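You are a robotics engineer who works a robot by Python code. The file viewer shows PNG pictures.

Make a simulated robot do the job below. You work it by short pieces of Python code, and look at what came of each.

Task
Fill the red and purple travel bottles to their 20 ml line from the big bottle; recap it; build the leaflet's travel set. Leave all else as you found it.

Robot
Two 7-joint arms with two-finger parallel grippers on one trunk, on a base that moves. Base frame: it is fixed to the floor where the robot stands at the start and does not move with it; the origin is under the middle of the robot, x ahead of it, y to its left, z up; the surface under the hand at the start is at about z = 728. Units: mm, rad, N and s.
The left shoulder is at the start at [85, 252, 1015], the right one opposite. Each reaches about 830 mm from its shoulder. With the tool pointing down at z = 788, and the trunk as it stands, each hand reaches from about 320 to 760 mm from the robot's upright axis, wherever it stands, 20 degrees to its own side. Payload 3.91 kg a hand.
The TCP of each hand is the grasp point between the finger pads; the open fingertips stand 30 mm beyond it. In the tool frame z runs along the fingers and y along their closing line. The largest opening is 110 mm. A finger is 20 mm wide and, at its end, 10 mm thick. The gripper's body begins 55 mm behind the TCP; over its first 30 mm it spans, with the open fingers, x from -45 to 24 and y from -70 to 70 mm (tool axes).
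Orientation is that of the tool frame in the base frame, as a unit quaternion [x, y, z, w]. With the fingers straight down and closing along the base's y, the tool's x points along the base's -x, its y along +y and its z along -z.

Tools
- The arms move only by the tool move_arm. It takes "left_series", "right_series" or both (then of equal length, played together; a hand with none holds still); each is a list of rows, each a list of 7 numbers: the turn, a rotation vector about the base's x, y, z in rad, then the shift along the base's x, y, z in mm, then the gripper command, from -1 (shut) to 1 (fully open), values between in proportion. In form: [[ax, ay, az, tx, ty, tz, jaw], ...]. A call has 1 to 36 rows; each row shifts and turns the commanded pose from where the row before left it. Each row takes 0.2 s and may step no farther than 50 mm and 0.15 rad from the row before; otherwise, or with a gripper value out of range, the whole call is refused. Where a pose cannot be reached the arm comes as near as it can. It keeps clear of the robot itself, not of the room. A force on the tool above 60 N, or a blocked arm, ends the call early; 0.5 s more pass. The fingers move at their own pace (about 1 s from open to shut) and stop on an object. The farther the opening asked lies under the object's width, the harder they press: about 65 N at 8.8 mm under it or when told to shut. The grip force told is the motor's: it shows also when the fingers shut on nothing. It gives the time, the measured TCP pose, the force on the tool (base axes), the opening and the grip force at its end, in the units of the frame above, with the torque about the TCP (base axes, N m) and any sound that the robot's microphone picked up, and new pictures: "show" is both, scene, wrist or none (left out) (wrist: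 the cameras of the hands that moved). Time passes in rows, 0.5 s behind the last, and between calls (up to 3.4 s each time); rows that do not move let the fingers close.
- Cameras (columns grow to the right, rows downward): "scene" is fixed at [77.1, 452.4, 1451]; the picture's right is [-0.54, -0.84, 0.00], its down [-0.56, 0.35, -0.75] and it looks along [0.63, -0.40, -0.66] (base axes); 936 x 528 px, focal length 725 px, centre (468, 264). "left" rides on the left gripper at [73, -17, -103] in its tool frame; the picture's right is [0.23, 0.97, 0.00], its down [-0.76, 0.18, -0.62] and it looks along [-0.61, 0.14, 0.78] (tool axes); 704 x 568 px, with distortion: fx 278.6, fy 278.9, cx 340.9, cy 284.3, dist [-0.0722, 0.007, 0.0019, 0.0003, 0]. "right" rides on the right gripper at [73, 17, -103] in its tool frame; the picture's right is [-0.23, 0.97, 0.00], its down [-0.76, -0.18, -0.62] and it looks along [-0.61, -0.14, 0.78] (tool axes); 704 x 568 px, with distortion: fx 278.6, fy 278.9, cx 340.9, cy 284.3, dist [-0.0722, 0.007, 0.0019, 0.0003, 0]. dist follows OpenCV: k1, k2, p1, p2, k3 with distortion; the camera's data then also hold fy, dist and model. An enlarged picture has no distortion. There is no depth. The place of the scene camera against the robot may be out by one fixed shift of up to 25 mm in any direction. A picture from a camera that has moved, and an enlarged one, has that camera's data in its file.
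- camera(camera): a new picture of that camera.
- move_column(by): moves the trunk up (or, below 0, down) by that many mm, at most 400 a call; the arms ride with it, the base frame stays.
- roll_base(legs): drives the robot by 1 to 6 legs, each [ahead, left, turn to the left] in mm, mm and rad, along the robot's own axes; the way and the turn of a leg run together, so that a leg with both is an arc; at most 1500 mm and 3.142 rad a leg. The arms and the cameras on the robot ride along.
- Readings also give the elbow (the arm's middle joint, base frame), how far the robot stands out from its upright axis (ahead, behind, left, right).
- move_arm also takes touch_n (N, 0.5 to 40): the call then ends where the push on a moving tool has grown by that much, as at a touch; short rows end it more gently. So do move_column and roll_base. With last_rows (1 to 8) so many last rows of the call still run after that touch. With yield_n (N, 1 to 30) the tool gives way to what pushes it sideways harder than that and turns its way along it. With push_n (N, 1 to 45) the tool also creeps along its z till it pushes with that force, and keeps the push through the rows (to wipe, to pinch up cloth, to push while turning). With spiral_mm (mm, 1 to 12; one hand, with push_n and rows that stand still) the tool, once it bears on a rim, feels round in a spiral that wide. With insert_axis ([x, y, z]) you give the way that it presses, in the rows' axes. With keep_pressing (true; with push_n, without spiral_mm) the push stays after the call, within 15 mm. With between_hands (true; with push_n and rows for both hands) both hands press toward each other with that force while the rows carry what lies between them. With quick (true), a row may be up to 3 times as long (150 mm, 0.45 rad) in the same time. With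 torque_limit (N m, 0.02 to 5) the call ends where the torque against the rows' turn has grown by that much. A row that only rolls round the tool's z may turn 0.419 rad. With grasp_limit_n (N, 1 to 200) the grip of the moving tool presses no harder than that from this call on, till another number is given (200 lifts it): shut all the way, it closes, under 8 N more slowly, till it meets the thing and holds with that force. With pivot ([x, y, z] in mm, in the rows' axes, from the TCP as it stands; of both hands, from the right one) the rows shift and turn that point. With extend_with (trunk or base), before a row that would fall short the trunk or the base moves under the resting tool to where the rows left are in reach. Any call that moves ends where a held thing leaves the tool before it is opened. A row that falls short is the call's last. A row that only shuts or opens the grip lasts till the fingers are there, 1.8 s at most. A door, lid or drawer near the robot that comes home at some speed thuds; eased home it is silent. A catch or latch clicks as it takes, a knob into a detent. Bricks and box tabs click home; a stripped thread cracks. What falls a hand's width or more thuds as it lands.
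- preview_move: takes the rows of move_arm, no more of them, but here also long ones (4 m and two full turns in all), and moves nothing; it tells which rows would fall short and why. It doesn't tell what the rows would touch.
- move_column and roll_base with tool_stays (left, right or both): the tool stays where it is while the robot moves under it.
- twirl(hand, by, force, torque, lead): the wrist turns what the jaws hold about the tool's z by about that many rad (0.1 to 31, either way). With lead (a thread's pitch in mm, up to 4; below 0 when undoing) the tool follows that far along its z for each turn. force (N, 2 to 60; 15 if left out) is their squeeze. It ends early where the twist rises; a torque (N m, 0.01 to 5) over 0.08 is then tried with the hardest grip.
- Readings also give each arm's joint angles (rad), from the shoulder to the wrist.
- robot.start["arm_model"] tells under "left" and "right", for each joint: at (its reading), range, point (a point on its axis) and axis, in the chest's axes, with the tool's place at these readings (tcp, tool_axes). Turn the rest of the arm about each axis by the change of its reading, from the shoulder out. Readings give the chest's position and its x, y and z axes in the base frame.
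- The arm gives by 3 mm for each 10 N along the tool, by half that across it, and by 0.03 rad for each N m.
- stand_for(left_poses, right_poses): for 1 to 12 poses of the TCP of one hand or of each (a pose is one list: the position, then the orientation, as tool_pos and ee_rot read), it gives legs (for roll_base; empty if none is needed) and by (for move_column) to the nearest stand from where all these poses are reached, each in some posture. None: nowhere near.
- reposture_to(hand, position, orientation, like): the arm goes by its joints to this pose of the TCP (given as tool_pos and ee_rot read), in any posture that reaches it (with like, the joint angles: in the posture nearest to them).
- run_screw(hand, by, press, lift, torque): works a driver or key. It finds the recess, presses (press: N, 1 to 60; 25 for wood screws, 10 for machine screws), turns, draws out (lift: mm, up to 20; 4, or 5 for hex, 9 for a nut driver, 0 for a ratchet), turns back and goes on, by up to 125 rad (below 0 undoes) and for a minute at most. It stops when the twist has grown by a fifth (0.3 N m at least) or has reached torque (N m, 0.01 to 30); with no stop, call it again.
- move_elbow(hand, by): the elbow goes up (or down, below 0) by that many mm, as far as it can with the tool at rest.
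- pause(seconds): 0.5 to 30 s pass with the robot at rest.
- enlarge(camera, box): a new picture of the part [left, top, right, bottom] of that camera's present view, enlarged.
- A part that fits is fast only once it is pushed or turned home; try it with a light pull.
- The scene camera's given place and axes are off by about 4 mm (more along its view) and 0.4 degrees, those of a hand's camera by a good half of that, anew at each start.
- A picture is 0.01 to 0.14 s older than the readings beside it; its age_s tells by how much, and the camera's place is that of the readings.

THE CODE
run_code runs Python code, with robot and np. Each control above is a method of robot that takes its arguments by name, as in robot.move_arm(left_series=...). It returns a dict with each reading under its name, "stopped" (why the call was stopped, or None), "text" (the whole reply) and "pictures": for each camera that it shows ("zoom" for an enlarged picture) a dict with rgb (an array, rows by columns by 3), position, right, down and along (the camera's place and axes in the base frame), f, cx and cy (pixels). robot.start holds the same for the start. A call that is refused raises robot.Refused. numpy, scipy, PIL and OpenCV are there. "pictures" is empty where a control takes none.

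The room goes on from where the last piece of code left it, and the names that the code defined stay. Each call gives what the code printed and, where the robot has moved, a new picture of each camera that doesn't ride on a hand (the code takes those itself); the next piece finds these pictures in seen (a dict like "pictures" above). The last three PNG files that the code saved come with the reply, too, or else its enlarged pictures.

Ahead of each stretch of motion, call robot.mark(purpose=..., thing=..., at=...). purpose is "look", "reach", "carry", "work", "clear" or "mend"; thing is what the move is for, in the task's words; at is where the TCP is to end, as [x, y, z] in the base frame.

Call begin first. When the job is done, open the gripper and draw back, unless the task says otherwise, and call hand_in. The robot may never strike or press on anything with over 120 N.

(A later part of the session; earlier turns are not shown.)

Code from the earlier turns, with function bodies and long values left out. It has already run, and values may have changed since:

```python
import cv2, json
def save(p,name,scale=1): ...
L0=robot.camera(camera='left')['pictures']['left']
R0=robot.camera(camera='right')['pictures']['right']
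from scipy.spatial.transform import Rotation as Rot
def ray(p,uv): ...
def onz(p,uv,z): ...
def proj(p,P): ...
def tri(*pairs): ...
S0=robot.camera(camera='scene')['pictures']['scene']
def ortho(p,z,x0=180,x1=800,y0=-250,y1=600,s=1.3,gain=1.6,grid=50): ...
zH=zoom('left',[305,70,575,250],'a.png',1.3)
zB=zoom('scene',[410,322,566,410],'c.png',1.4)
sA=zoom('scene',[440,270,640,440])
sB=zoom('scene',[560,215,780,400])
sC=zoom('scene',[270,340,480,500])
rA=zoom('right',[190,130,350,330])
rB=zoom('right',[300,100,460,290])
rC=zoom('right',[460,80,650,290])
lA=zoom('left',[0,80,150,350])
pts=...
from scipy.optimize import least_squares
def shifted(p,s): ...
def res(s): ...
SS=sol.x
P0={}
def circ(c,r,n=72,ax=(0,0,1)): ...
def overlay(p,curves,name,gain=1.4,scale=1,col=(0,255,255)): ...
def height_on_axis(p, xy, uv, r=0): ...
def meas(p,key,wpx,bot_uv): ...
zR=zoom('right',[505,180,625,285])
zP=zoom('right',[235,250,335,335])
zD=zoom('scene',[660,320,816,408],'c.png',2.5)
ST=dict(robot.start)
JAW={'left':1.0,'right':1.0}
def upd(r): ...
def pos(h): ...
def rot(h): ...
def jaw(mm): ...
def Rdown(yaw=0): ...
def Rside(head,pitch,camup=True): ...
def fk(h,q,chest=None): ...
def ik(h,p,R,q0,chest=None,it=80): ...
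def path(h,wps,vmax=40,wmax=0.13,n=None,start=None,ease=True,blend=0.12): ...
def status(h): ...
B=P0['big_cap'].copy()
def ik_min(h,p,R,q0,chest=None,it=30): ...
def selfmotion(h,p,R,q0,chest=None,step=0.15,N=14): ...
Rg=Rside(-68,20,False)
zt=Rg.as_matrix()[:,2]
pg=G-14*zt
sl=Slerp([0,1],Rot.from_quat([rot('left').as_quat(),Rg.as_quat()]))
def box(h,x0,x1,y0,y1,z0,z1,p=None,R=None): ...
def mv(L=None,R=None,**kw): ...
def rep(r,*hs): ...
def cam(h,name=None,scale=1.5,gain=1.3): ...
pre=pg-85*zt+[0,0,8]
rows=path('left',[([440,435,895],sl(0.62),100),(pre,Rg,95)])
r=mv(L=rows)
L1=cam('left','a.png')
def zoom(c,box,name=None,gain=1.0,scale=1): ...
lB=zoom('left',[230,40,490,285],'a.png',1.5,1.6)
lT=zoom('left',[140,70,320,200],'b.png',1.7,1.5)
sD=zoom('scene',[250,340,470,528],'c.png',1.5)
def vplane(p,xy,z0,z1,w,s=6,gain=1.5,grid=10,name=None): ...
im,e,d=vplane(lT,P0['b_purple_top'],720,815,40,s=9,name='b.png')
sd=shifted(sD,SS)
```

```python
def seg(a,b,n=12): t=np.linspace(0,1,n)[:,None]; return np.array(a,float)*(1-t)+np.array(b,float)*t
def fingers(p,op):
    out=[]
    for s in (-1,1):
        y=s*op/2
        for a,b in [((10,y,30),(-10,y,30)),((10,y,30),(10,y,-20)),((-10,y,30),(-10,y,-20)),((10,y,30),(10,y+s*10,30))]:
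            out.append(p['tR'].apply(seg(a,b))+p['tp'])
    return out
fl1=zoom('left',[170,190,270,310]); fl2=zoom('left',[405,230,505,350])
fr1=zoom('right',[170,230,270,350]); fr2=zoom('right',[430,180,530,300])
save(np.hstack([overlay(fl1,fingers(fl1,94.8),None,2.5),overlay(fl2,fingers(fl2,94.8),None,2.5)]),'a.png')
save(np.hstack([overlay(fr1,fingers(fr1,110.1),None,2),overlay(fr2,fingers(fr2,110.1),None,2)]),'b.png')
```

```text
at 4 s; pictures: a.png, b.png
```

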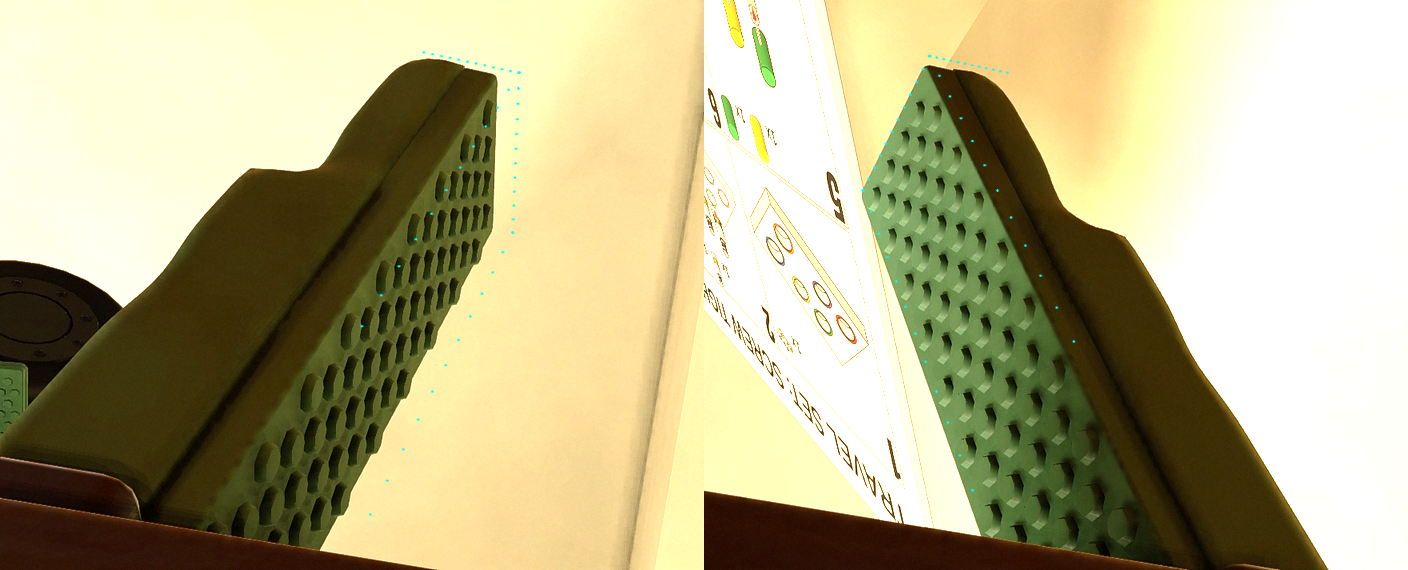

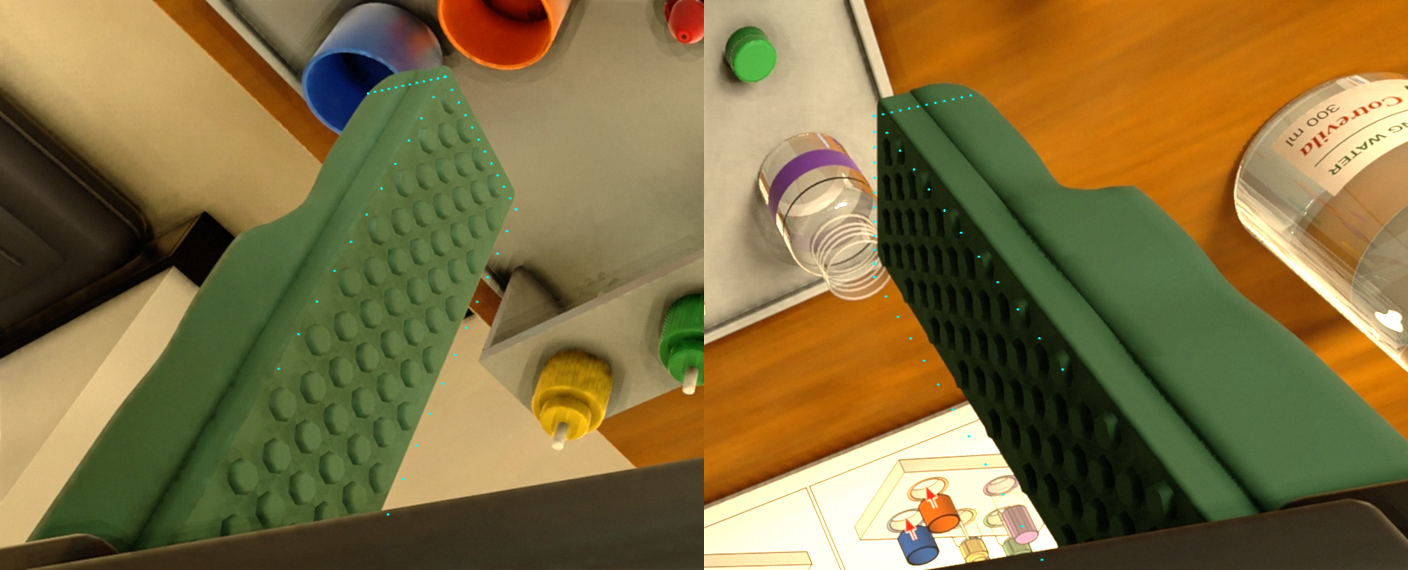

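```python
FOBS={'left':[(fl1,(496,75),(1,-1),94.8),(fl1,(492,228),(-1,-1),94.8),(fl2,(225,66),(1,1),94.8),(fl2,(159,191),(-1,1),94.8)],
      'right':[(fr1,(449,66),(1,-1),110.1),(fr1,(515,194),(-1,-1),110.1),(fr2,(175,98),(1,1),110.1),(fr2,(174,256),(-1,1),110.1)]}
BH=np.array([598.5,313.3])
G=np.array([BH[0],BH[1],803.]); pg=G-14*zt
robot.mark(purpose='reach',thing='big bottle',at=list(map(float,pg)))
rows=path('left',[(pg,Rg,80)],vmax=22)
rows+= [[0]*6+[-1.0]]
r=mv(L=rows,grasp_limit_n=50); rep(r,'left'); print(pg,(rot('left')*Rg.inv()).as_rotvec()*1000)
L2=cam('left','a.png')
sE=zoom('scene',[230,340,450,500],'c.png',1.5)
```

```text
t 6.4 stopped: None
left p=[593.2 326.4 808.9] F=[ 0.4 -0.3  0.3] T=[0.01, 0.0, 0.01] open=60.1 grip=45.0 q=[1.53, 1.13, -1.08, 1.44, 2.56, -0.92, -1.48] elbow [226.7 540.2 925.1]
  > left joints allow a turn about the tool's z of: [1.745, -4.538]
[593.6 325.5 807.8] [-3.2  1.1  0.5]
at 6 s; pictures: scene, a.png, c.png
```

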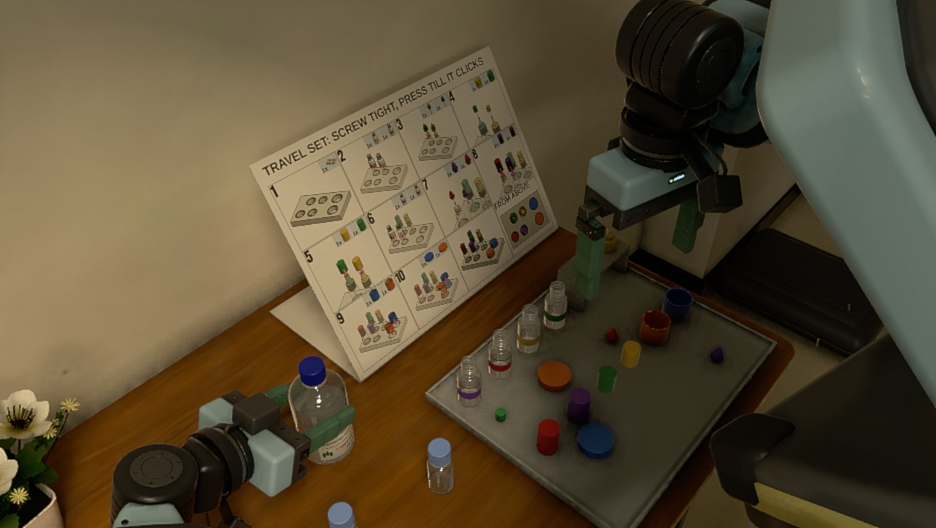

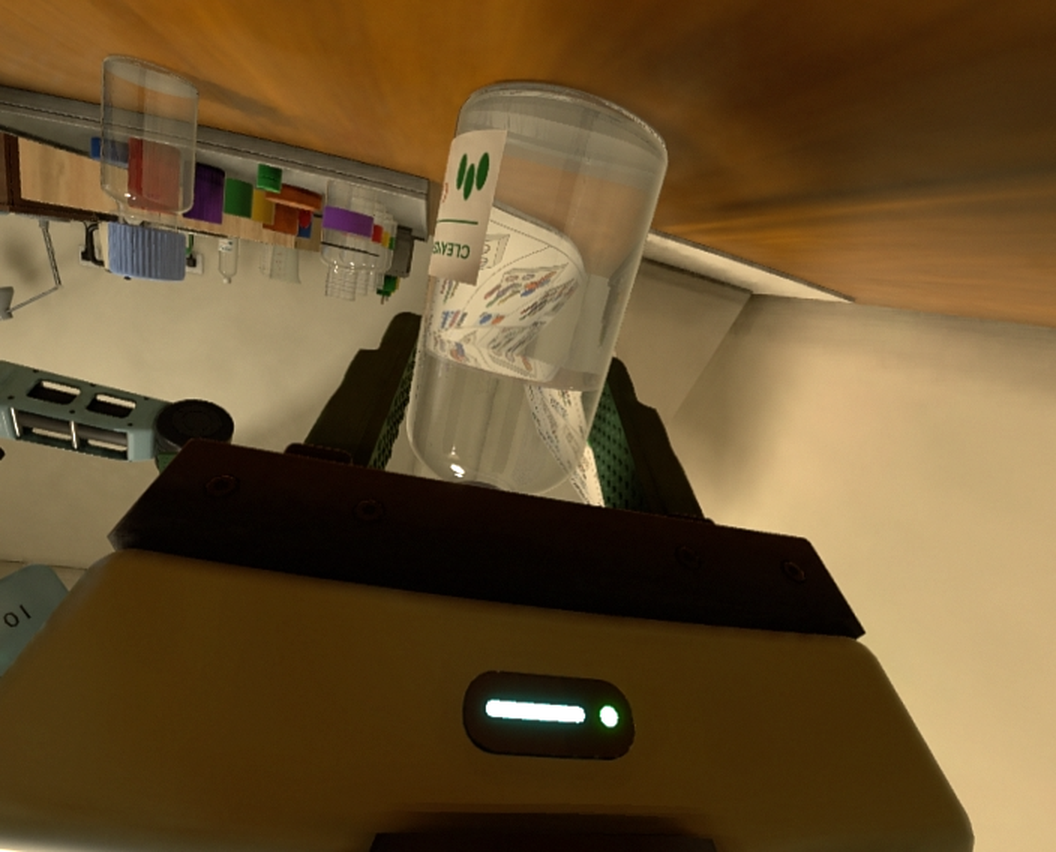

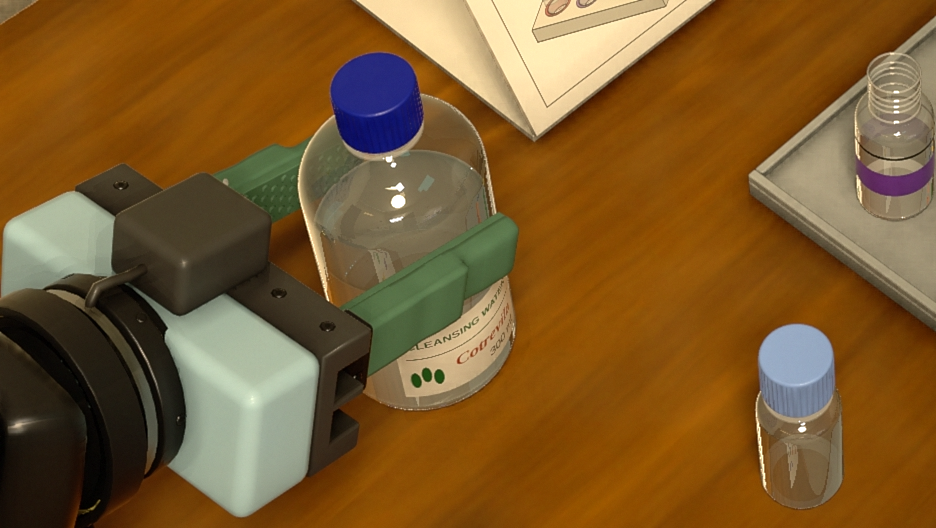

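```python
CMD={'left':(pos('left'),rot('left')),'right':(pos('right'),rot('right'))}
GRASP_BIG=(pos('left'),rot('left'))
def toTool(h,P): return rot(h).inv().apply(np.array(P,float)-pos(h))
capT=toTool('left',[BH[0]-0.7,BH[1]-1.0,868.5]); axT=rot('left').inv().apply([0,0,1]); print(capT,np.round(axT,3).tolist())
def left_for(capW,R): return np.array(capW)-R.apply(capT)
for U in ([500,130,958],[490,110,958],[510,120,958]):
    RU=Rot.from_euler('z',15,degrees=True)*rot('left')
    pl=left_for(U,RU)
    rl=path('left',[(pos('left')+[-5,0,75],None),(pl,RU)],vmax=30)
    for yw in (0,25):
        rr=path('right',[(np.array(U)+[0,0,45],Rdown(yw),50),(np.array(U)+[0,0,11],Rdown(yw),50)],n=len(rl))
        print(U,yw,robot.preview_move(left_series=rl,right_series=rr)['text'])
        q,e,er,P=ik('right',np.array(U)+[0,0,11],Rdown(yw),ST['right_joint angles']); print(np.round(q,2).tolist(),e)
```

```text
[-61.1  -1.2  -6.3] [-0.941, -0.002, -0.34]
[500, 130, 958] 0 right hand would fall short: row 6, 8 (row 6: the arm would meet the robot's body; short by 13.0 mm and 0.0 rad; the last pose is in reach with the trunk moved by 50.0 mm; with extend_with the robot looks for a place from which the rows are in reach)
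[2.53, -0.21, -1.59, 1.07, 1.92, -1.65, 1.28] 0.004611135845605991
[500, 130, 958] 25 right hand would fall short: row 6, 8 (row 6: the arm would meet the robot's body; short by 11.0 mm and 0.052 rad; the last pose is in reach with the trunk moved by 50.0 mm; with extend_with the robot looks for a place from which the rows are in reach)
[2.53, -0.21, -1.59, 1.07, 1.92, -1.65, 0.85] 0.004625220710676838
[490, 110, 958] 0 every row is in reach
[2.53, -0.12, -1.58, 1.21, 1.92, -1.64, 1.34] 0.0021620822838293204
[490, 110, 958] 25 every row is in reach
[2.53, -0.12, -1.58, 1.21, 1.92, -1.64, 0.9] 0.002176356945438759
[510, 120, 958] 0 right hand would fall short: row 7 (row 7: the arm would meet the robot's body; short by 10.0 mm and 0.0 rad; the last pose is in reach with the trunk moved by 50.0 mm; with extend_with the robot looks for a place from which the rows are in reach)
[2.53, -0.18, -1.6, 1.06, 1.92, -1.65, 1.26] 0.003827361545488482
[510, 120, 958] 25 right hand would fall short: row 7 (row 7: the arm would meet the robot's body; short by 10.0 mm and 0.052 rad; the last pose is in reach with the trunk moved by 50.0 mm; with extend_with the robot looks for a place from which the rows are in reach)
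[2.53, -0.18, -1.6, 1.06, 1.92, -1.65, 0.82] 0.0038404746164667604
at 6 s; pictures: scene
```

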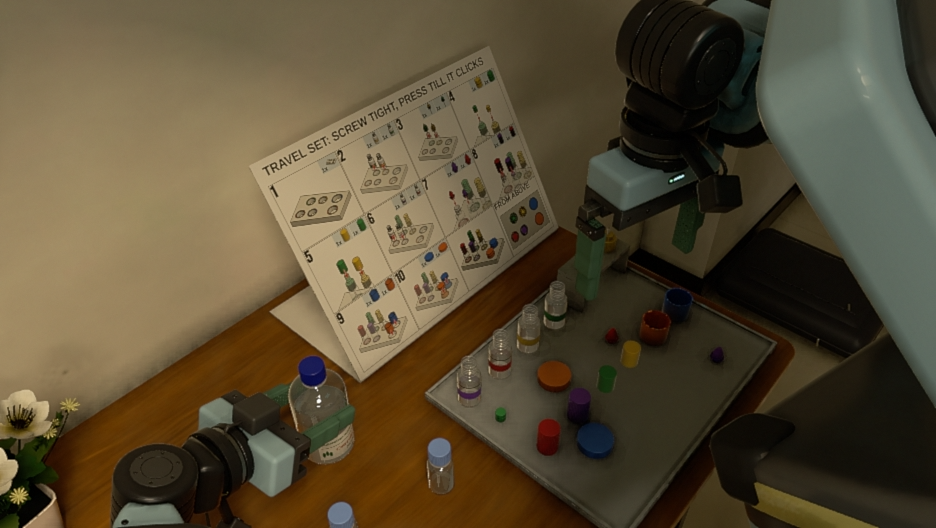

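```python
def advance(h,rows):
    p,R=CMD[h]
    for r in rows: p=p+np.array(r[3:6]); R=Rot.from_rotvec(r[:3])*R
    CMD[h]=(p,R)
_mv=mv
def mv(L=None,R=None,**kw):
    r=_mv(L=L,R=R,**kw)
    special=any(k in kw for k in ('push_n','yield_n','pivot','spiral_mm'))
    for h,rows in (('left',L),('right',R)):
        if rows is None: continue
        if r['stopped'] or special: sync(h)
        else: advance(h,rows)
    return r
def sync(h): CMD[h]=(pos(h),rot(h))
def go(h,wps,**kw): return path(h,wps,start=(CMD[h][0],CMD[h][1],JAW[h]),**kw)
def err(h): return 'err',pos(h)-CMD[h][0],(rot(h)*CMD[h][1].inv()).as_rotvec()*1000
U=np.array([490,92,952.]); RU=Rot.from_euler('z',15,degrees=True)*rot('left'); pl=left_for(U,RU)
robot.mark(purpose='carry',thing='big bottle',at=list(map(float,pl)))
rl=go('left',[(pos('left')+[-6,-4,62],None),((pos('left')+pl)/2+[-10,8,50],Rot.from_euler('z',8,degrees=True)*rot('left')),(pl,RU)],vmax=30)
rr=go('right',[(U+[0,0,46],Rdown(10),52)],n=len(rl))
print(robot.preview_move(left_series=rl,right_series=rr)['text'])
r=mv(L=rl,R=rr); rep(r,'left','right'); print(err('left'),err('right'))
R3=cam('right','a.png'); L3=cam('left','b.png')
```

```text
every row is in reach
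t 9.6 stopped: None
left p=[482.5 103.9 893. ] F=[ 0.5  0.5 -2. ] T=[0.02, -0.01, -0.02] open=60.1 grip=44.9 q=[1.66, 1.06, -1.2, 2.38, 0.72, -0.56, 0.65] elbow [249.8 529.3 930.6]
right p=[491.7  92.7 997.1] F=[-0.1  0.3  0.1] T=[0.01, 0.0, 0.0] open=52.2 grip=0.0 q=[2.47, -0.09, -1.42, 1.22, 1.8, -1.79, 1.18] elbow [ 400.1 -192.2 1115.4]
  > left joints allow a turn about the tool's z of: [5.236, -3.491]
  > right joints allow a turn about the tool's z of: [1.92, -4.189]
('err', array([ 0.6, -0.5,  0.6]), array([-1. ,  2.4, -0.6])) ('err', array([ 1.7,  0.7, -0.9]), array([-0. , -0. ,  1.7]))
at 10 s; pictures: scene, a.png, b.png
```

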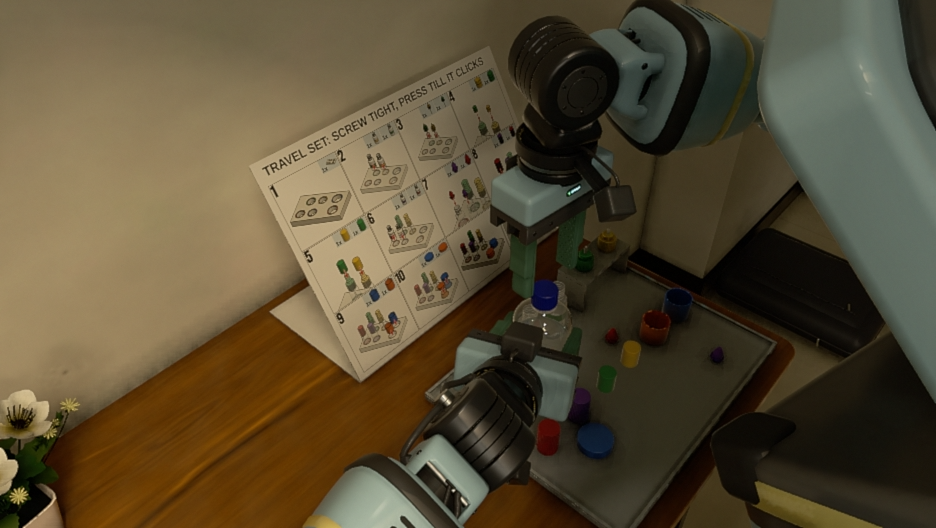

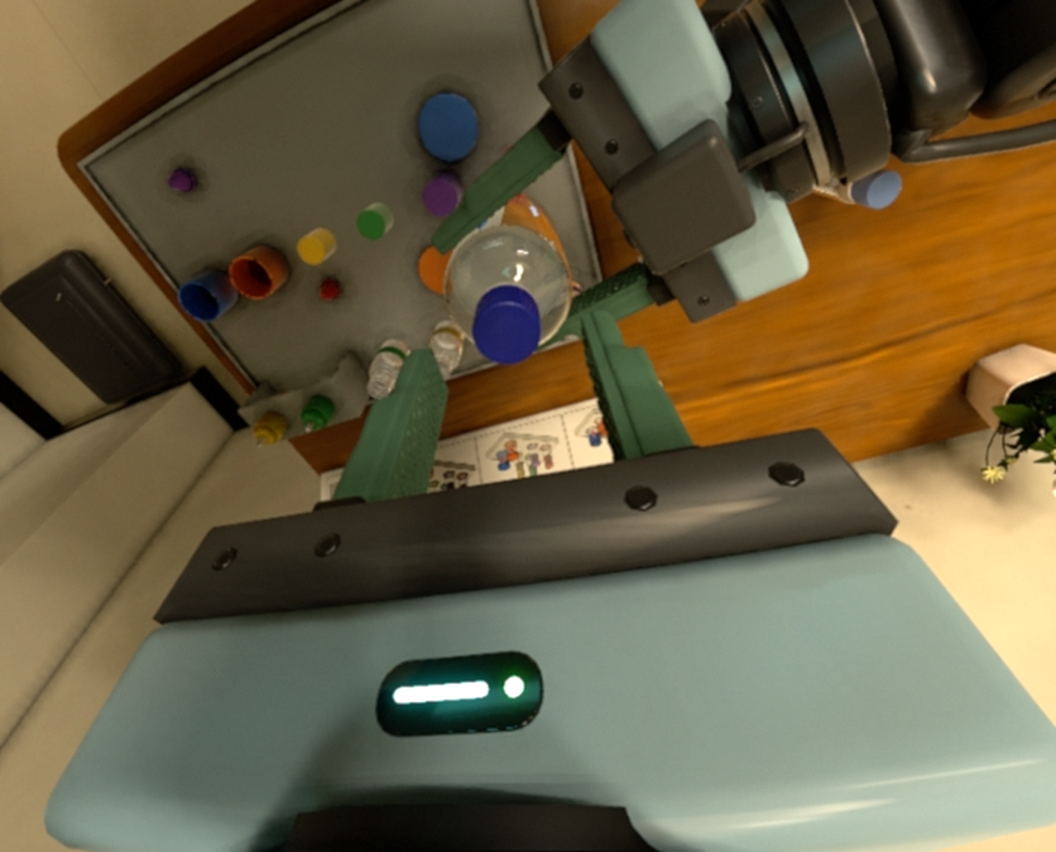

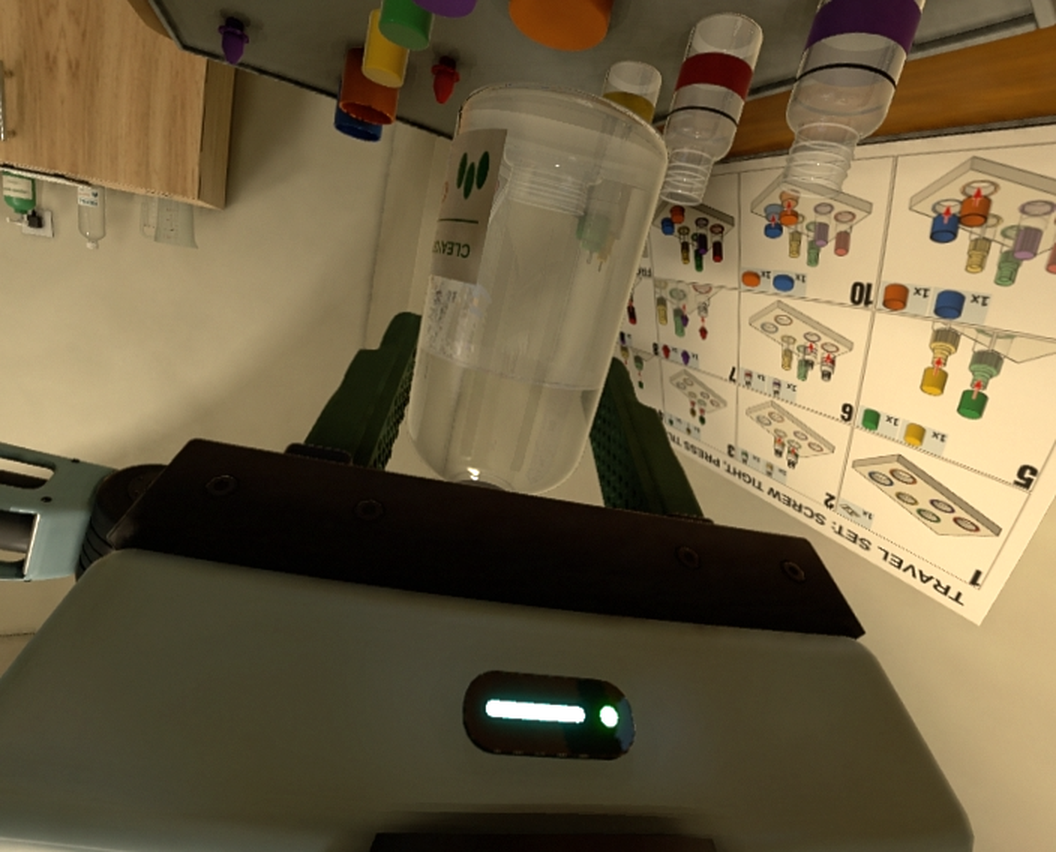

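```python
r3a=zoom('right',[100,140,280,310],'a.png',2,1.5)
s3a=zoom('scene',[540,215,716,335],'b.png',1.8)
l3a=zoom('left',[130,0,330,110],'c.png',1.8,1.5)
```

```text
at 10 s; pictures: a.png, b.png, c.png
```

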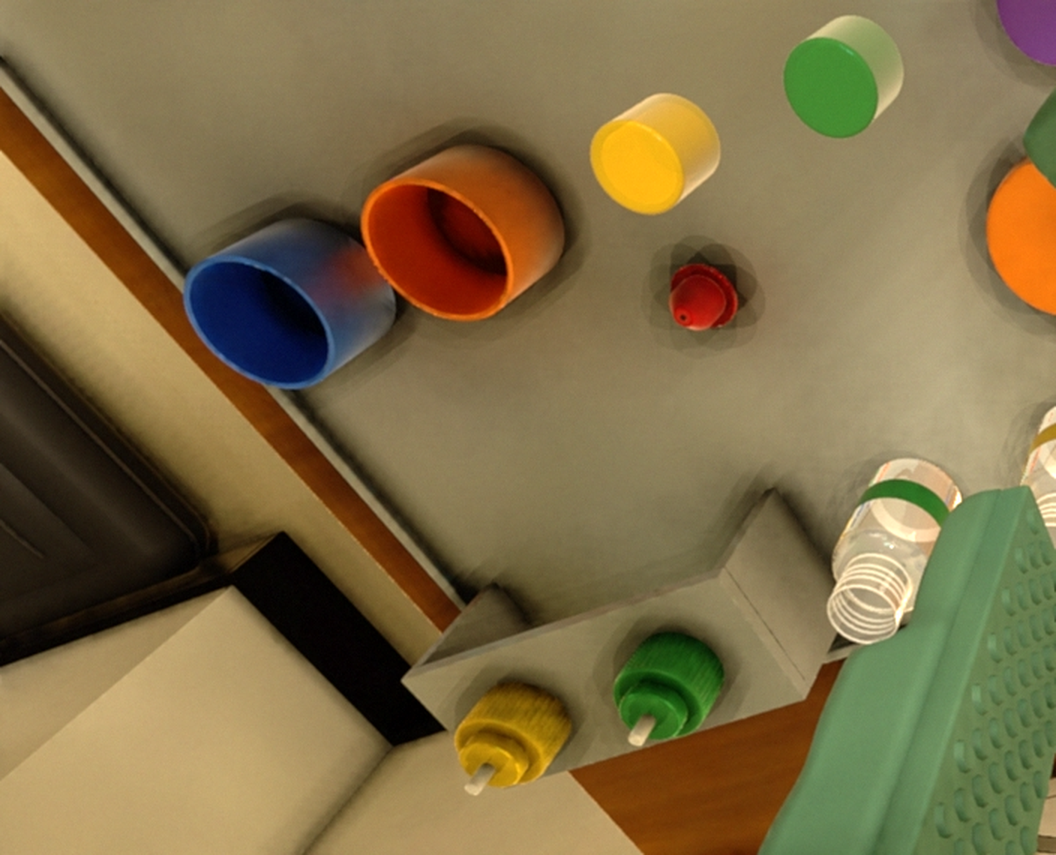

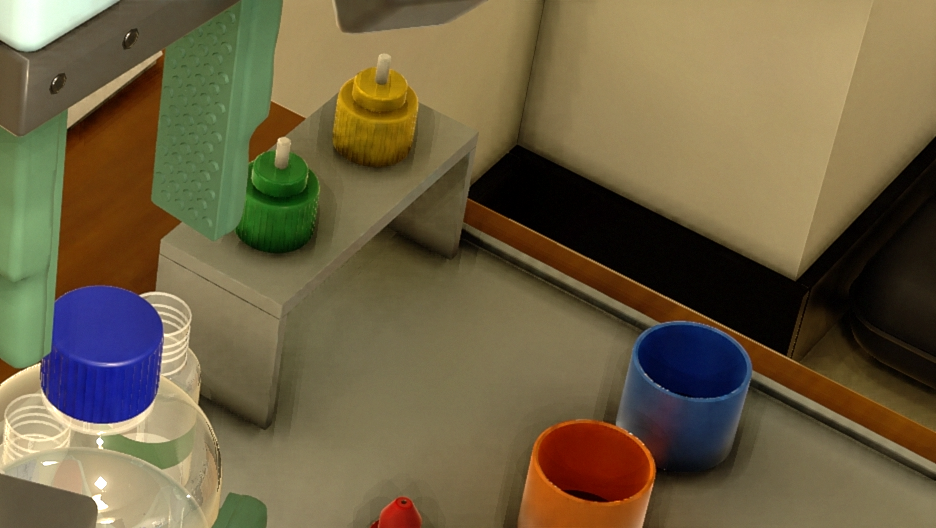

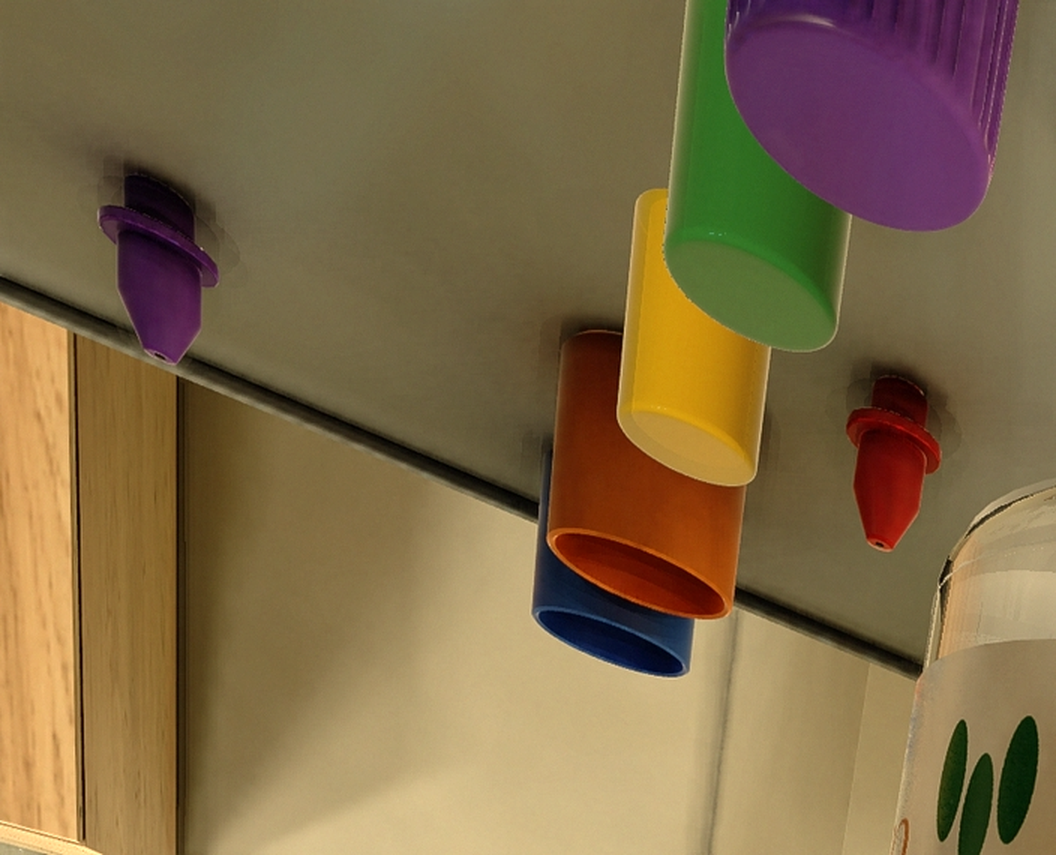

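```python
r3f1=zoom('right',[245,215,325,295]); r3f2=zoom('right',[360,190,440,270])
save(np.hstack([np.clip(r3f1['rgb']*2.0,0,255),np.clip(r3f2['rgb']*2.0,0,255)]),'a.png')
r3c=zoom('right',[285,140,395,250],'b.png',1.8)
s3c=zoom('scene',[470,255,626,343],'c.png',1.6)
```

```text
at 10 s; pictures: a.png, b.png, c.png
```

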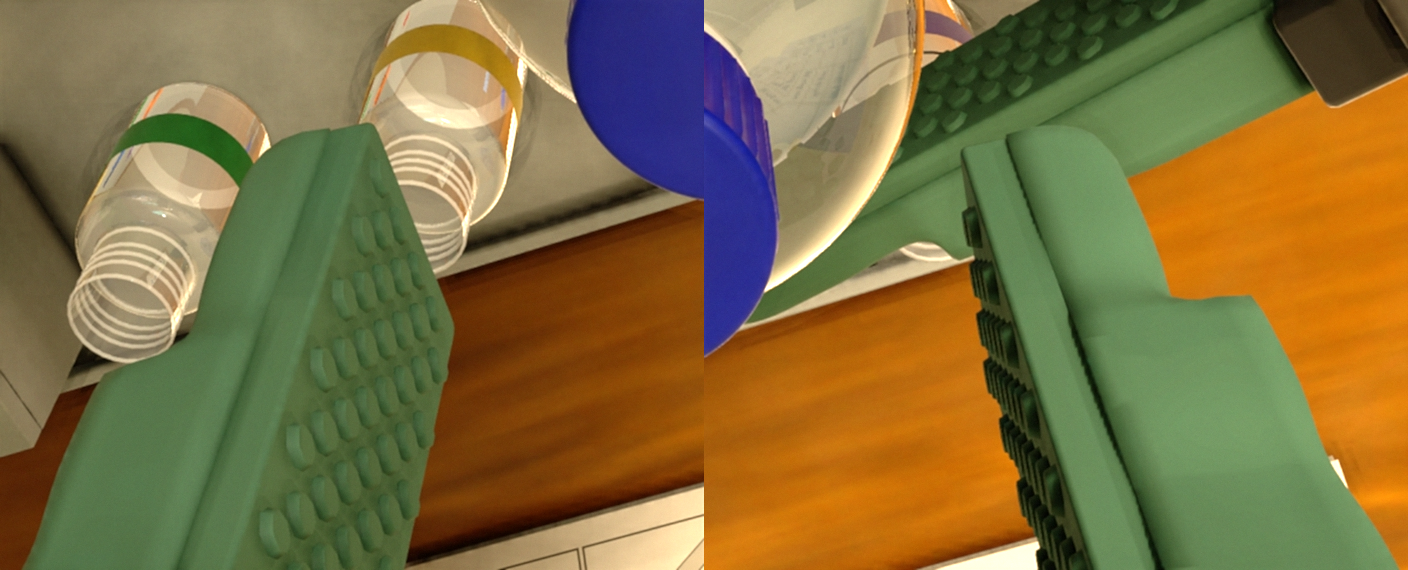

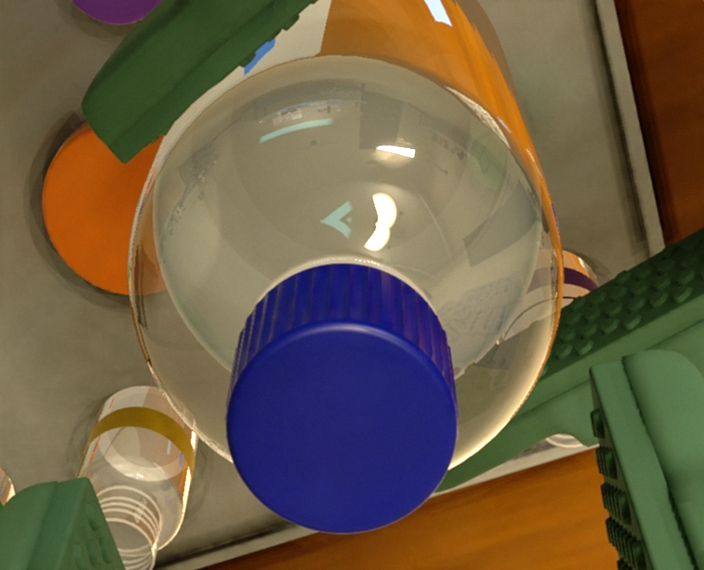

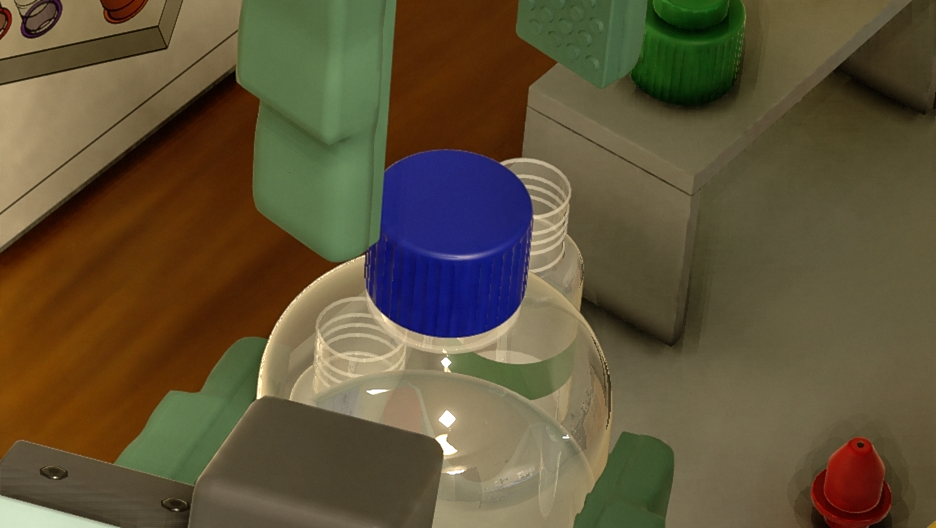

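```python
s0=robot.start
for p in (R0,rA,rB,rC,zP,zR): p['h']='right'; p['tp']=np.array(s0['right_tool_pos']); p['tR']=Rot.from_quat(s0['right_ee_rot'])
for p in (L0,lA,zH): p['h']='left'; p['tp']=np.array(s0['left_tool_pos']); p['tR']=Rot.from_quat(s0['left_ee_rot'])
for p in (S0,sA,sB,sC,zB,zD): p['h']='scene'
CAL={'scene':np.r_[0,0,0,SS],'left':np.zeros(6),'right':np.zeros(6)}
def cal(p,C=None):
    c=(C or CAL)[p.get('h','scene')]; q=dict(p)
    if p.get('h','scene')=='scene': dR=Rot.from_rotvec(c[:3]/1000); dt=c[3:]
    else: dR=Rot.from_rotvec(p['tR'].apply(c[:3]/1000)); dt=p['tR'].apply(c[3:])
    q['position']=np.array(p['position'])+dt
    M=dR.as_matrix()
    for k in ('right','down','along'): q[k]=M@p[k]
    return q
OBS={}
for k,v in pts.items():
    if k in('big_cap',): OBS[k]=list(v)+[(lB,(450/1.6,858/1.6))][:0]
    else: OBS[k]=list(v)
OBS['pump_y']+=[(r3a,(473/1.5,789/1.5)),(s3a,(384,58)),(zP,(201,499))]
OBS['pump_g']=[(s3a,(284,141)),(r3a,(637/1.5,740/1.5)),(zP,(390,418))]
OBS['dr_red']+=[(r3a,(683/1.5,317/1.5)),(s3c,(860,445)),(l3a,(878/1.5,543/1.5))]
OBS['dr_pu']=[(zD,(358,168)),(rA,(167,175)),(l3a,(159/1.5,356/1.5))]
OBS['st1']=[(s3a,(281,316)),(r3a,(722/1.5,567/1.5)),(zP,(454,197)),(s3c,(693,193))]
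OBS['st2']=[(s3a,(478,133)),(r3a,(402/1.5,682/1.5)),(zP,(89,377))]
OBS['oc_yel']+=[(r3a,(637/1.5,167/1.5)),(l3a,(689/1.5,447/1.5))]
OBS['oc_grn']+=[(r3a,(830/1.5,87/1.5)),(l3a,(752/1.5,297/1.5))]
OBS['jar_or']+=[(r3a,(439/1.5,249/1.5)),(l3a,(640/1.5,573/1.5))]
OBS['jar_bl']=[(s3a,(691,361)),(r3a,(261/1.5,321/1.5)),(l3a,(611/1.5,642/1.5))]
OBS['b_purple_top']+=[(lT,(697/1.5,647/1.5))][:0]
OBS['capU']=[(r3c,(343,428)),(s3c,(456,204))]
FOBS['right']+=[(r3f1,(373,124),(1,-1),52.2),(r3f1,(455,324),(-1,-1),52.2),(r3f2,(259,148),(1,1),52.2)]
FS=[(s3c,(518,37),(-1,-1),52.2,pos('right'),rot('right')),(s3c,(601,87),(1,-1),52.2,pos('right'),rot('right'))]
def runBA(verbose=True):
    global CAL,FP
    names=list(OBS); X0=[tri(*[(cal(p),uv) for p,uv in OBS[k]])[0] for k in names]
    def rr(p,uv,X,sig0):
        o,d=ray(p,uv); v=X-o; dist=np.linalg.norm(v); e=v-d*(v@d)
        return e/np.hypot(sig0,dist*0.0007)
    def res(x,detail=False):
        C={'scene':x[0:6],'left':x[6:12],'right':x[12:18]}; w,g,zt_=x[18:21]; out=[]; det=[]
        for i,k in enumerate(names):
            X=x[21+3*i:24+3*i]; es=[rr(cal(p,C),uv,X,0.3) for p,uv in OBS[k]]; out+=es; det.append((k,X,[round(float(np.linalg.norm(e)),1) for e in es]))
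        for h in FOBS:
            es=[rr(cal(p,C),uv,p['tp']+p['tR'].apply([sx*w,sy*(op/2+g),zt_]),0.15) for p,uv,(sx,sy),op in FOBS[h]]; out+=es; det.append((h,0,[round(float(np.linalg.norm(e)),1) for e in es]))
        es=[rr(cal(p,C),uv,tp+tR.apply([sx*w,sy*(op/2+g),zt_]),0.4) for p,uv,(sx,sy),op,tp,tR in FS]; out+=es; det.append(('FS',0,[round(float(np.linalg.norm(e)),1) for e in es]))
        out+=[x[0:3]/7,x[3:6]/15,x[6:9]/3,x[9:12]/1.5,x[12:15]/3,x[15:18]/1.5,np.array([(w-10)/0.5,(g-0.7)/0.7,(zt_-30)/0.5])]
        return det if detail else np.concatenate(out)
    x0=np.r_[CAL['scene'],CAL['left'],CAL['right'],10,0.7,30,np.ravel(X0)]
    s=least_squares(res,x0,loss='soft_l1',max_nfev=25); x=s.x
    CAL={'scene':x[0:6],'left':x[6:12],'right':x[12:18]}; FP=x[18:21]
    print(CAL,np.round(FP,2).tolist())
    for k,X,e in res(x,True):
        if k in OBS: P0[k]=X.copy()
        if verbose: print(k,X,e)
runBA()
print('cap in right tool',toTool('right',P0['capU']),'in left tool',toTool('left',P0['capU']),capT)
```

```text
{'scene': array([ -0.9,  -6.7,   5. ,  -0.8, -10.3,   1.5]), 'left': array([ 4.8, -3.9, -5.4,  1. ,  1.3,  0.2]), 'right': array([ 4.1,  1.7, -2.9, -1.2,  0.3, -3.5])} [9.73, 1.22, 29.8]
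b_purple_top [560.6 138.4 801.5] [0.3, 0.2]
b_red_top [575.7  83.2 803.3] [0.1, 0.1]
b_yel_top [591.   27.7 805.2] [0.7, 0.8, 1.5]
b_grn_top [607.1 -27.9 806.2] [1.1, 0.4, 0.8]
lid_or [527.   32.3 747.1] [0.6, 0.7, 1.5]
cap_pu [467.6  42.3 772.8] [0.4, 0.2, 0.5]
cap_red [451.5 100.  771.5] [0.6, 1.1, 1.2]
oc_grn [483.6 -15.1 764.3] [0.3, 0.4, 2.1, 1.9, 3.6]
oc_yel [498.5 -67.2 765.2] [0.9, 0.6, 1.9, 1.9]
btn_grn [513.9 122.5 747.2] [0.6, 1.5, 0.8]
dr_red [537.8 -70.7 761.8] [0.3, 2.6, 1.3, 0.4, 0.2]
dr_pu [ 439.5 -163.1  762.1] [0.6, 3.0, 1.1]
jar_or [ 514.4 -123.6  769.7] [0.7, 0.9, 1.0, 0.3]
pump_y [ 645.8 -145.1  827.1] [0.2, 0.3, 0.9, 0.1, 0.6]
big_cap [597.8 313.6 866.8] [0.3, 0.2]
dec1 [479.7 226.7 797.6] [0.2, 0.1]
pump_g [630.7 -92.2 826.8] [0.4, 0.7, 0.5]
st1 [600.1 -71.7 787.9] [0.3, 0.9, 0.8, 0.5]
st2 [ 631.5 -177.7  792.4] [0.4, 0.3, 0.2]
jar_bl [ 529.7 -178.5  770.5] [0.9, 0.3, 0.3]
capU [489.2  91.1 952.3] [0.3, 0.5]
left 0 [1.9, 0.4, 0.7, 2.7]
right 0 [7.4, 6.7, 1.0, 1.6, 3.4, 5.6, 5.7]
FS 0 [1.2, 0.5]
cap in right tool [ 2.7 -1.1 44.8] in left tool [-60.6  -2.6  -6.8] [-61.1  -1.2  -6.3]
at 10 s; pictures: none, as the robot has not moved
```

```python
def fingerfit():
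    def res(x):
        C={'left':x[0:6],'right':x[6:12]}; w,g,zt_=x[12:15]; out=[]
        for h in FOBS:
            for p,uv,(sx,sy),op in FOBS[h]:
                o,d=ray(cal(p,C),uv); v=p['tp']+p['tR'].apply([sx*w,sy*(op/2+g),zt_])-o; out.append(p['tR'].inv().apply(v-d*(v@d))/0.15)
        out+=[x[0:3]/3,x[3:6]/1.5,x[6:9]/3,x[9:12]/1.5,np.array([(w-10)/0.5,(g-0.7)/0.7,(zt_-30)/0.5])]
        return np.concatenate(out)
    s=least_squares(res,np.r_[np.zeros(12),10,.7,30]); print(np.round(s.x,2).tolist()); print((res(s.x)[:-15]*0.15).reshape(-1,3).round(2).tolist())
    return {'left':s.x[:6],'right':s.x[6:12]}
CF=fingerfit()
for p in (fr1,fr2,r3f1,r3c,R0,R3,rA,r3a):
    print(np.round(p['tR'].inv().apply(p['position']-p['tp']),2).tolist(),np.round(p['tR'].inv().apply(p['along']),4).tolist(),np.round(p['tR'].inv().apply(p['right']),4).tolist(),p['f'],p['cx'],p['cy'],p['rgb'].shape)
```

```text
[0.39, -1.48, -2.49, 0.58, 0.92, 0.69, 3.55, -0.74, 3.68, -0.83, 0.65, -3.2, 9.72, 1.2, 30.28]
[[0.11, 0.06, 0.07], [-0.14, 0.02, -0.08], [0.24, -0.15, 0.19], [-0.2, 0.09, -0.17], [0.86, -0.34, 0.22], [0.8, -0.13, 0.42], [0.4, -0.18, 0.24], [0.57, 0.01, 0.35], [-0.8, 0.23, -0.29], [-1.04, 0.17, -0.57], [-0.8, 0.24, -0.39]]
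[73.0, 18.0, -101.96] [-0.6079, -0.1437, 0.7809] [-0.2278, 0.9738, 0.0018] 1282.6 922.2 258.9 (570, 704, 3)
[73.0, 18.0, -101.96] [-0.6079, -0.1437, 0.7809] [-0.2278, 0.9738, 0.0018] 1263.9 -301.0 497.0 (570, 704, 3)
[74.5, 17.43, -102.2] [-0.606, -0.1437, 0.7824] [-0.2302, 0.9731, 0.0005] 1959.4 749.7 494.4 (570, 704, 3)
[74.5, 17.43, -102.2] [-0.606, -0.1437, 0.7824] [-0.2302, 0.9731, 0.0005] 1396.3 356.8 741.3 (570, 704, 3)
[72.9, 18.0, -101.96] [-0.6078, -0.1437, 0.781] [-0.2278, 0.9737, 0.0018] 278.6 340.9 284.3 (568, 704, 3)
[74.5, 17.43, -102.2] [-0.606, -0.1437, 0.7824] [-0.2302, 0.9731, 0.0005] 278.6 340.9 284.3 (568, 704, 3)
[72.9, 18.0, -101.96] [-0.6078, -0.1437, 0.781] [-0.2278, 0.9737, 0.0018] 760.5 555.5 442.6 (570, 704, 3)
[74.5, 17.43, -102.2] [-0.606, -0.1437, 0.7824] [-0.2302, 0.9731, 0.0005] 862.6 851.9 486.6 (570, 704, 3)
at 10 s; pictures: none, as the robot has not moved
```

```python
for nm,p in (('L0',L0),('L1',L1),('L2',L2),('L3',L3),('R0',R0),('R3',R3)):
    print(nm,np.round(p['tR'].inv().apply(p['position']-p['tp']),2).tolist(),np.round(p['tR'].inv().apply(p['along']),4).tolist(),np.round(p['tR'].inv().apply(p['right']),4).tolist(),p['position'])
r=robot.camera(camera='right'); print(r.keys(), r['text']); print(r['pictures']['right']['position'])
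print(CMD['right'][0],CMD['left'][0])
```

```text
L0 [74.01, -16.0, -103.75] [-0.6093, 0.1413, 0.7802] [0.2271, 0.9739, 0.0009] [ 246.7  375.8 1019.6]
L1 [72.77, -17.73, -103.53] [-0.6069, 0.1454, 0.7813] [0.2295, 0.9733, -0.003] [499.1 505.  810.9]
L2 [71.28, -17.04, -103.08] [-0.6075, 0.1398, 0.7819] [0.2252, 0.9743, 0.0007] [531.9 432.3 776.9]
L3 [71.61, -16.71, -104.23] [-0.6072, 0.1416, 0.7819] [0.2281, 0.9737, 0.001] [395.4 191.5 861.2]
R0 [72.9, 18.0, -101.96] [-0.6078, -0.1437, 0.781] [-0.2278, 0.9737, 0.0018] [ 356.9   51.  1127.5]
R3 [74.5, 17.43, -102.2] [-0.606, -0.1437, 0.7824] [-0.2302, 0.9731, 0.0005] [ 415.3   96.8 1099.3]
dict_keys(['stopped', 'text', 'taken', 'pictures']) taken
[ 415.3   96.8 1099.3]
[490.  92. 998.] [481.9 104.4 892.4]
at 10 s; pictures: none, as the robot has not moved
```

```python
def mount(h):
    s=-1 if h=='left' else 1
    m=np.array([73.04,s*17.03,-103.0]); al=np.array([-0.6084,-s*0.1419,0.7809]); al/=np.linalg.norm(al)
    ri=np.array([-s*0.2271,0.9739,0]); ri-=al*(ri@al); ri/=np.linalg.norm(ri)
    return m,np.stack([ri,np.cross(al,ri),al],1)
def truepose(p):
    m,M=mount(p['h']); C=np.stack([p['right'],p['down'],p['along']],1); tR=Rot.from_matrix(C@M.T)
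    return np.array(p['position'])-tR.apply(m),tR
allp=[v for v in list(globals().values()) if isinstance(v,dict) and 'rgb' in v and v.get('h') in ('left','right')]
for nm,p in (('L0',L0),('L1',L1),('L2',L2),('L3',L3),('R0',R0),('R3',R3)):
    tp,tR=truepose(p); print(nm,tp,tp-p['tp'],(tR*p['tR'].inv()).as_rotvec()*1000)
print((truepose(L0)[1]*Rdown().inv()).as_rotvec()*1000,(truepose(R0)[1]*Rdown().inv()).as_rotvec()*1000)
for p in allp: p['tp'],p['tR']=truepose(p)
TP={}
def cam(h,name=None,scale=1.5,gain=1.3):
    p=robot.camera(camera=h)['pictures'][h]; p['h']=h
    if h!='scene': p['tp'],p['tR']=truepose(p); TP[h]=(p['tp'],p['tR'])
    if name: save(np.clip(p['rgb']*float(gain),0,255),name,scale)
    return p
def zoom(c,box,name=None,gain=1.0,scale=1):
    r=robot.enlarge(camera=c,box=list(map(float,box))); p=r['pictures']['zoom']; p['h']=c
    if c!='scene': p['tp'],p['tR']=truepose(p); TP[c]=(p['tp'],p['tR'])
    if name: save(np.clip(p['rgb'].astype(float)*gain,0,255),name,scale)
    return p
cam('left'); cam('right')
def pos(h): return TP[h][0].copy()
def rot(h): return TP[h][1]
FS=[f[:4]+(pos('right'),rot('right')) for f in FS]
CF=fingerfit(); runBA()
print('cap in right tool',toTool('right',P0['capU']),'in left tool',toTool('left',P0['capU']),capT)
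```

```text
L0 [319.7 392.8 916.5] [-0.8  1.   0.8] [-0.7 -1.2 -0. ]
L1 [560.9 398.7 844.2] [-0.4  0.3  0.2] [0.8 1.8 3.3]
L2 [593.2 325.7 810.4] [-0.  -0.7  1.5] [ 1.9 -0.9 -1.7]
L3 [482.3 104.6 894.6] [-0.2  0.7  1.6] [ 0.2  1.9 -0.9]
R0 [ 429.9   33.9 1024.5] [ 0.1  0.7 -1. ] [-1.7  0.6 -0.7]
R3 [489.9  92.6 996.1] [-1.8 -0.1 -1. ] [-0.3  2.5 -3.1]
[-0.7  0.8 -0. ] [ 0.3  0.6 -0.7]
[0.57, -1.19, -3.16, 0.01, 0.88, 0.87, -1.61, -0.02, 2.7, -0.55, 0.15, -1.68, 9.58, 0.88, 30.09]
[[0.03, 0.04, 0.02], [-0.08, 0.02, -0.04], [0.18, -0.17, 0.17], [-0.13, 0.12, -0.14], [0.04, -0.1, -0.03], [0.15, 0.09, 0.14], [-0.2, -0.04, -0.08], [0.2, 0.14, 0.08], [0.03, 0.06, 0.04], [-0.16, -0.1, -0.13], [-0.07, -0.05, -0.03]]
{'scene': array([  3. ,  -8.5,   4.1,  -0.2, -14.1,  -1.3]), 'left': array([ 6.5, -0.1, -4.8,  0.1,  1.5, -0.3]), 'right': array([ 0. ,  1.5, -1.7, -0.6,  0.1, -2.6])} [9.59, 0.94, 29.39]
b_purple_top [559.  138.8 802.8] [0.1, 0.1]
b_red_top [574.   83.9 804.3] [0.0, 0.0]
b_yel_top [589.4  28.7 805.7] [0.8, 0.8, 1.8]
b_grn_top [605.2 -26.6 806.7] [1.3, 0.6, 1.4]
lid_or [525.4  33.6 748.4] [0.7, 0.7, 1.7]
cap_pu [466.3  43.5 774.1] [0.6, 0.2, 0.5]
cap_red [450.5 100.9 772.7] [0.6, 1.1, 1.3]
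oc_grn [482.3 -13.5 765.3] [0.4, 0.3, 1.3, 1.7, 4.3]
oc_yel [497.1 -65.3 765.8] [0.9, 0.5, 1.6, 2.5]
btn_grn [512.5 123.3 748.4] [0.9, 1.1, 0.5]
dr_red [536.3 -68.8 762.3] [0.3, 2.3, 1.6, 0.4, 0.2]
dr_pu [ 438.4 -160.6  762.5] [0.5, 2.4, 0.9]
jar_or [ 513.  -121.4  770. ] [0.6, 0.9, 1.4, 0.1]
pump_y [ 644.1 -143.8  826.3] [0.2, 0.4, 1.5, 0.1, 0.7]
big_cap [596.  312.6 868.6] [0.6, 0.4]
dec1 [478.6 226.7 799.3] [0.0, 0.0]
pump_g [628.8 -90.9 826.4] [0.5, 1.2, 0.8]
st1 [598.3 -70.1 788.1] [0.4, 1.2, 1.0, 0.4]
st2 [ 629.7 -176.1  791.5] [0.3, 0.1, 0.2]
jar_bl [ 528.  -175.7  770.7] [1.0, 0.4, 0.1]
capU [488.   91.3 952.2] [0.0, 0.0]
left 0 [1.3, 0.7, 0.7, 2.4]
right 0 [1.7, 2.4, 2.5, 0.5, 1.1, 1.1, 1.0]
FS 0 [0.3, 1.1]
cap in right tool [ 2.  -0.9 43.9] in left tool [-58.9  -3.8  -6.5] [-61.1  -1.2  -6.3]
at 10 s; pictures: none, as the robot has not moved
```

```python
l3b=zoom('left',[240,40,480,340]); s3d=zoom('scene',[470,265,640,400])
cU=P0['capU']
def bigcurves(top,ax=(0,0,1)):
    ax=np.array(ax,float); ax/=np.linalg.norm(ax)
    return [circ(top-ax*d,r,ax=ax) for d,r in ((0.5,13.5),(20,13.5),(47,30.7),(71.5,29.5),(138,30.7))]
cl=pos('left')+rot('left').apply([-60,0,-6.5])
overlay(cal(l3b,CF),bigcurves(cl),'a.png',1.6,1.5)
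overlay(cal(r3c),bigcurves(cU),'b.png',1.6,1.5)
overlay(cal(s3d),bigcurves(cU)+fingers({'tp':pos('left'),'tR':rot('left')},62),'c.png',1.6,1.3)
print(cl,cU)
```

```text
[491.3  93.3 953.2] [488.   91.3 952.2]
at 10 s; pictures: a.png, b.png, c.png
```

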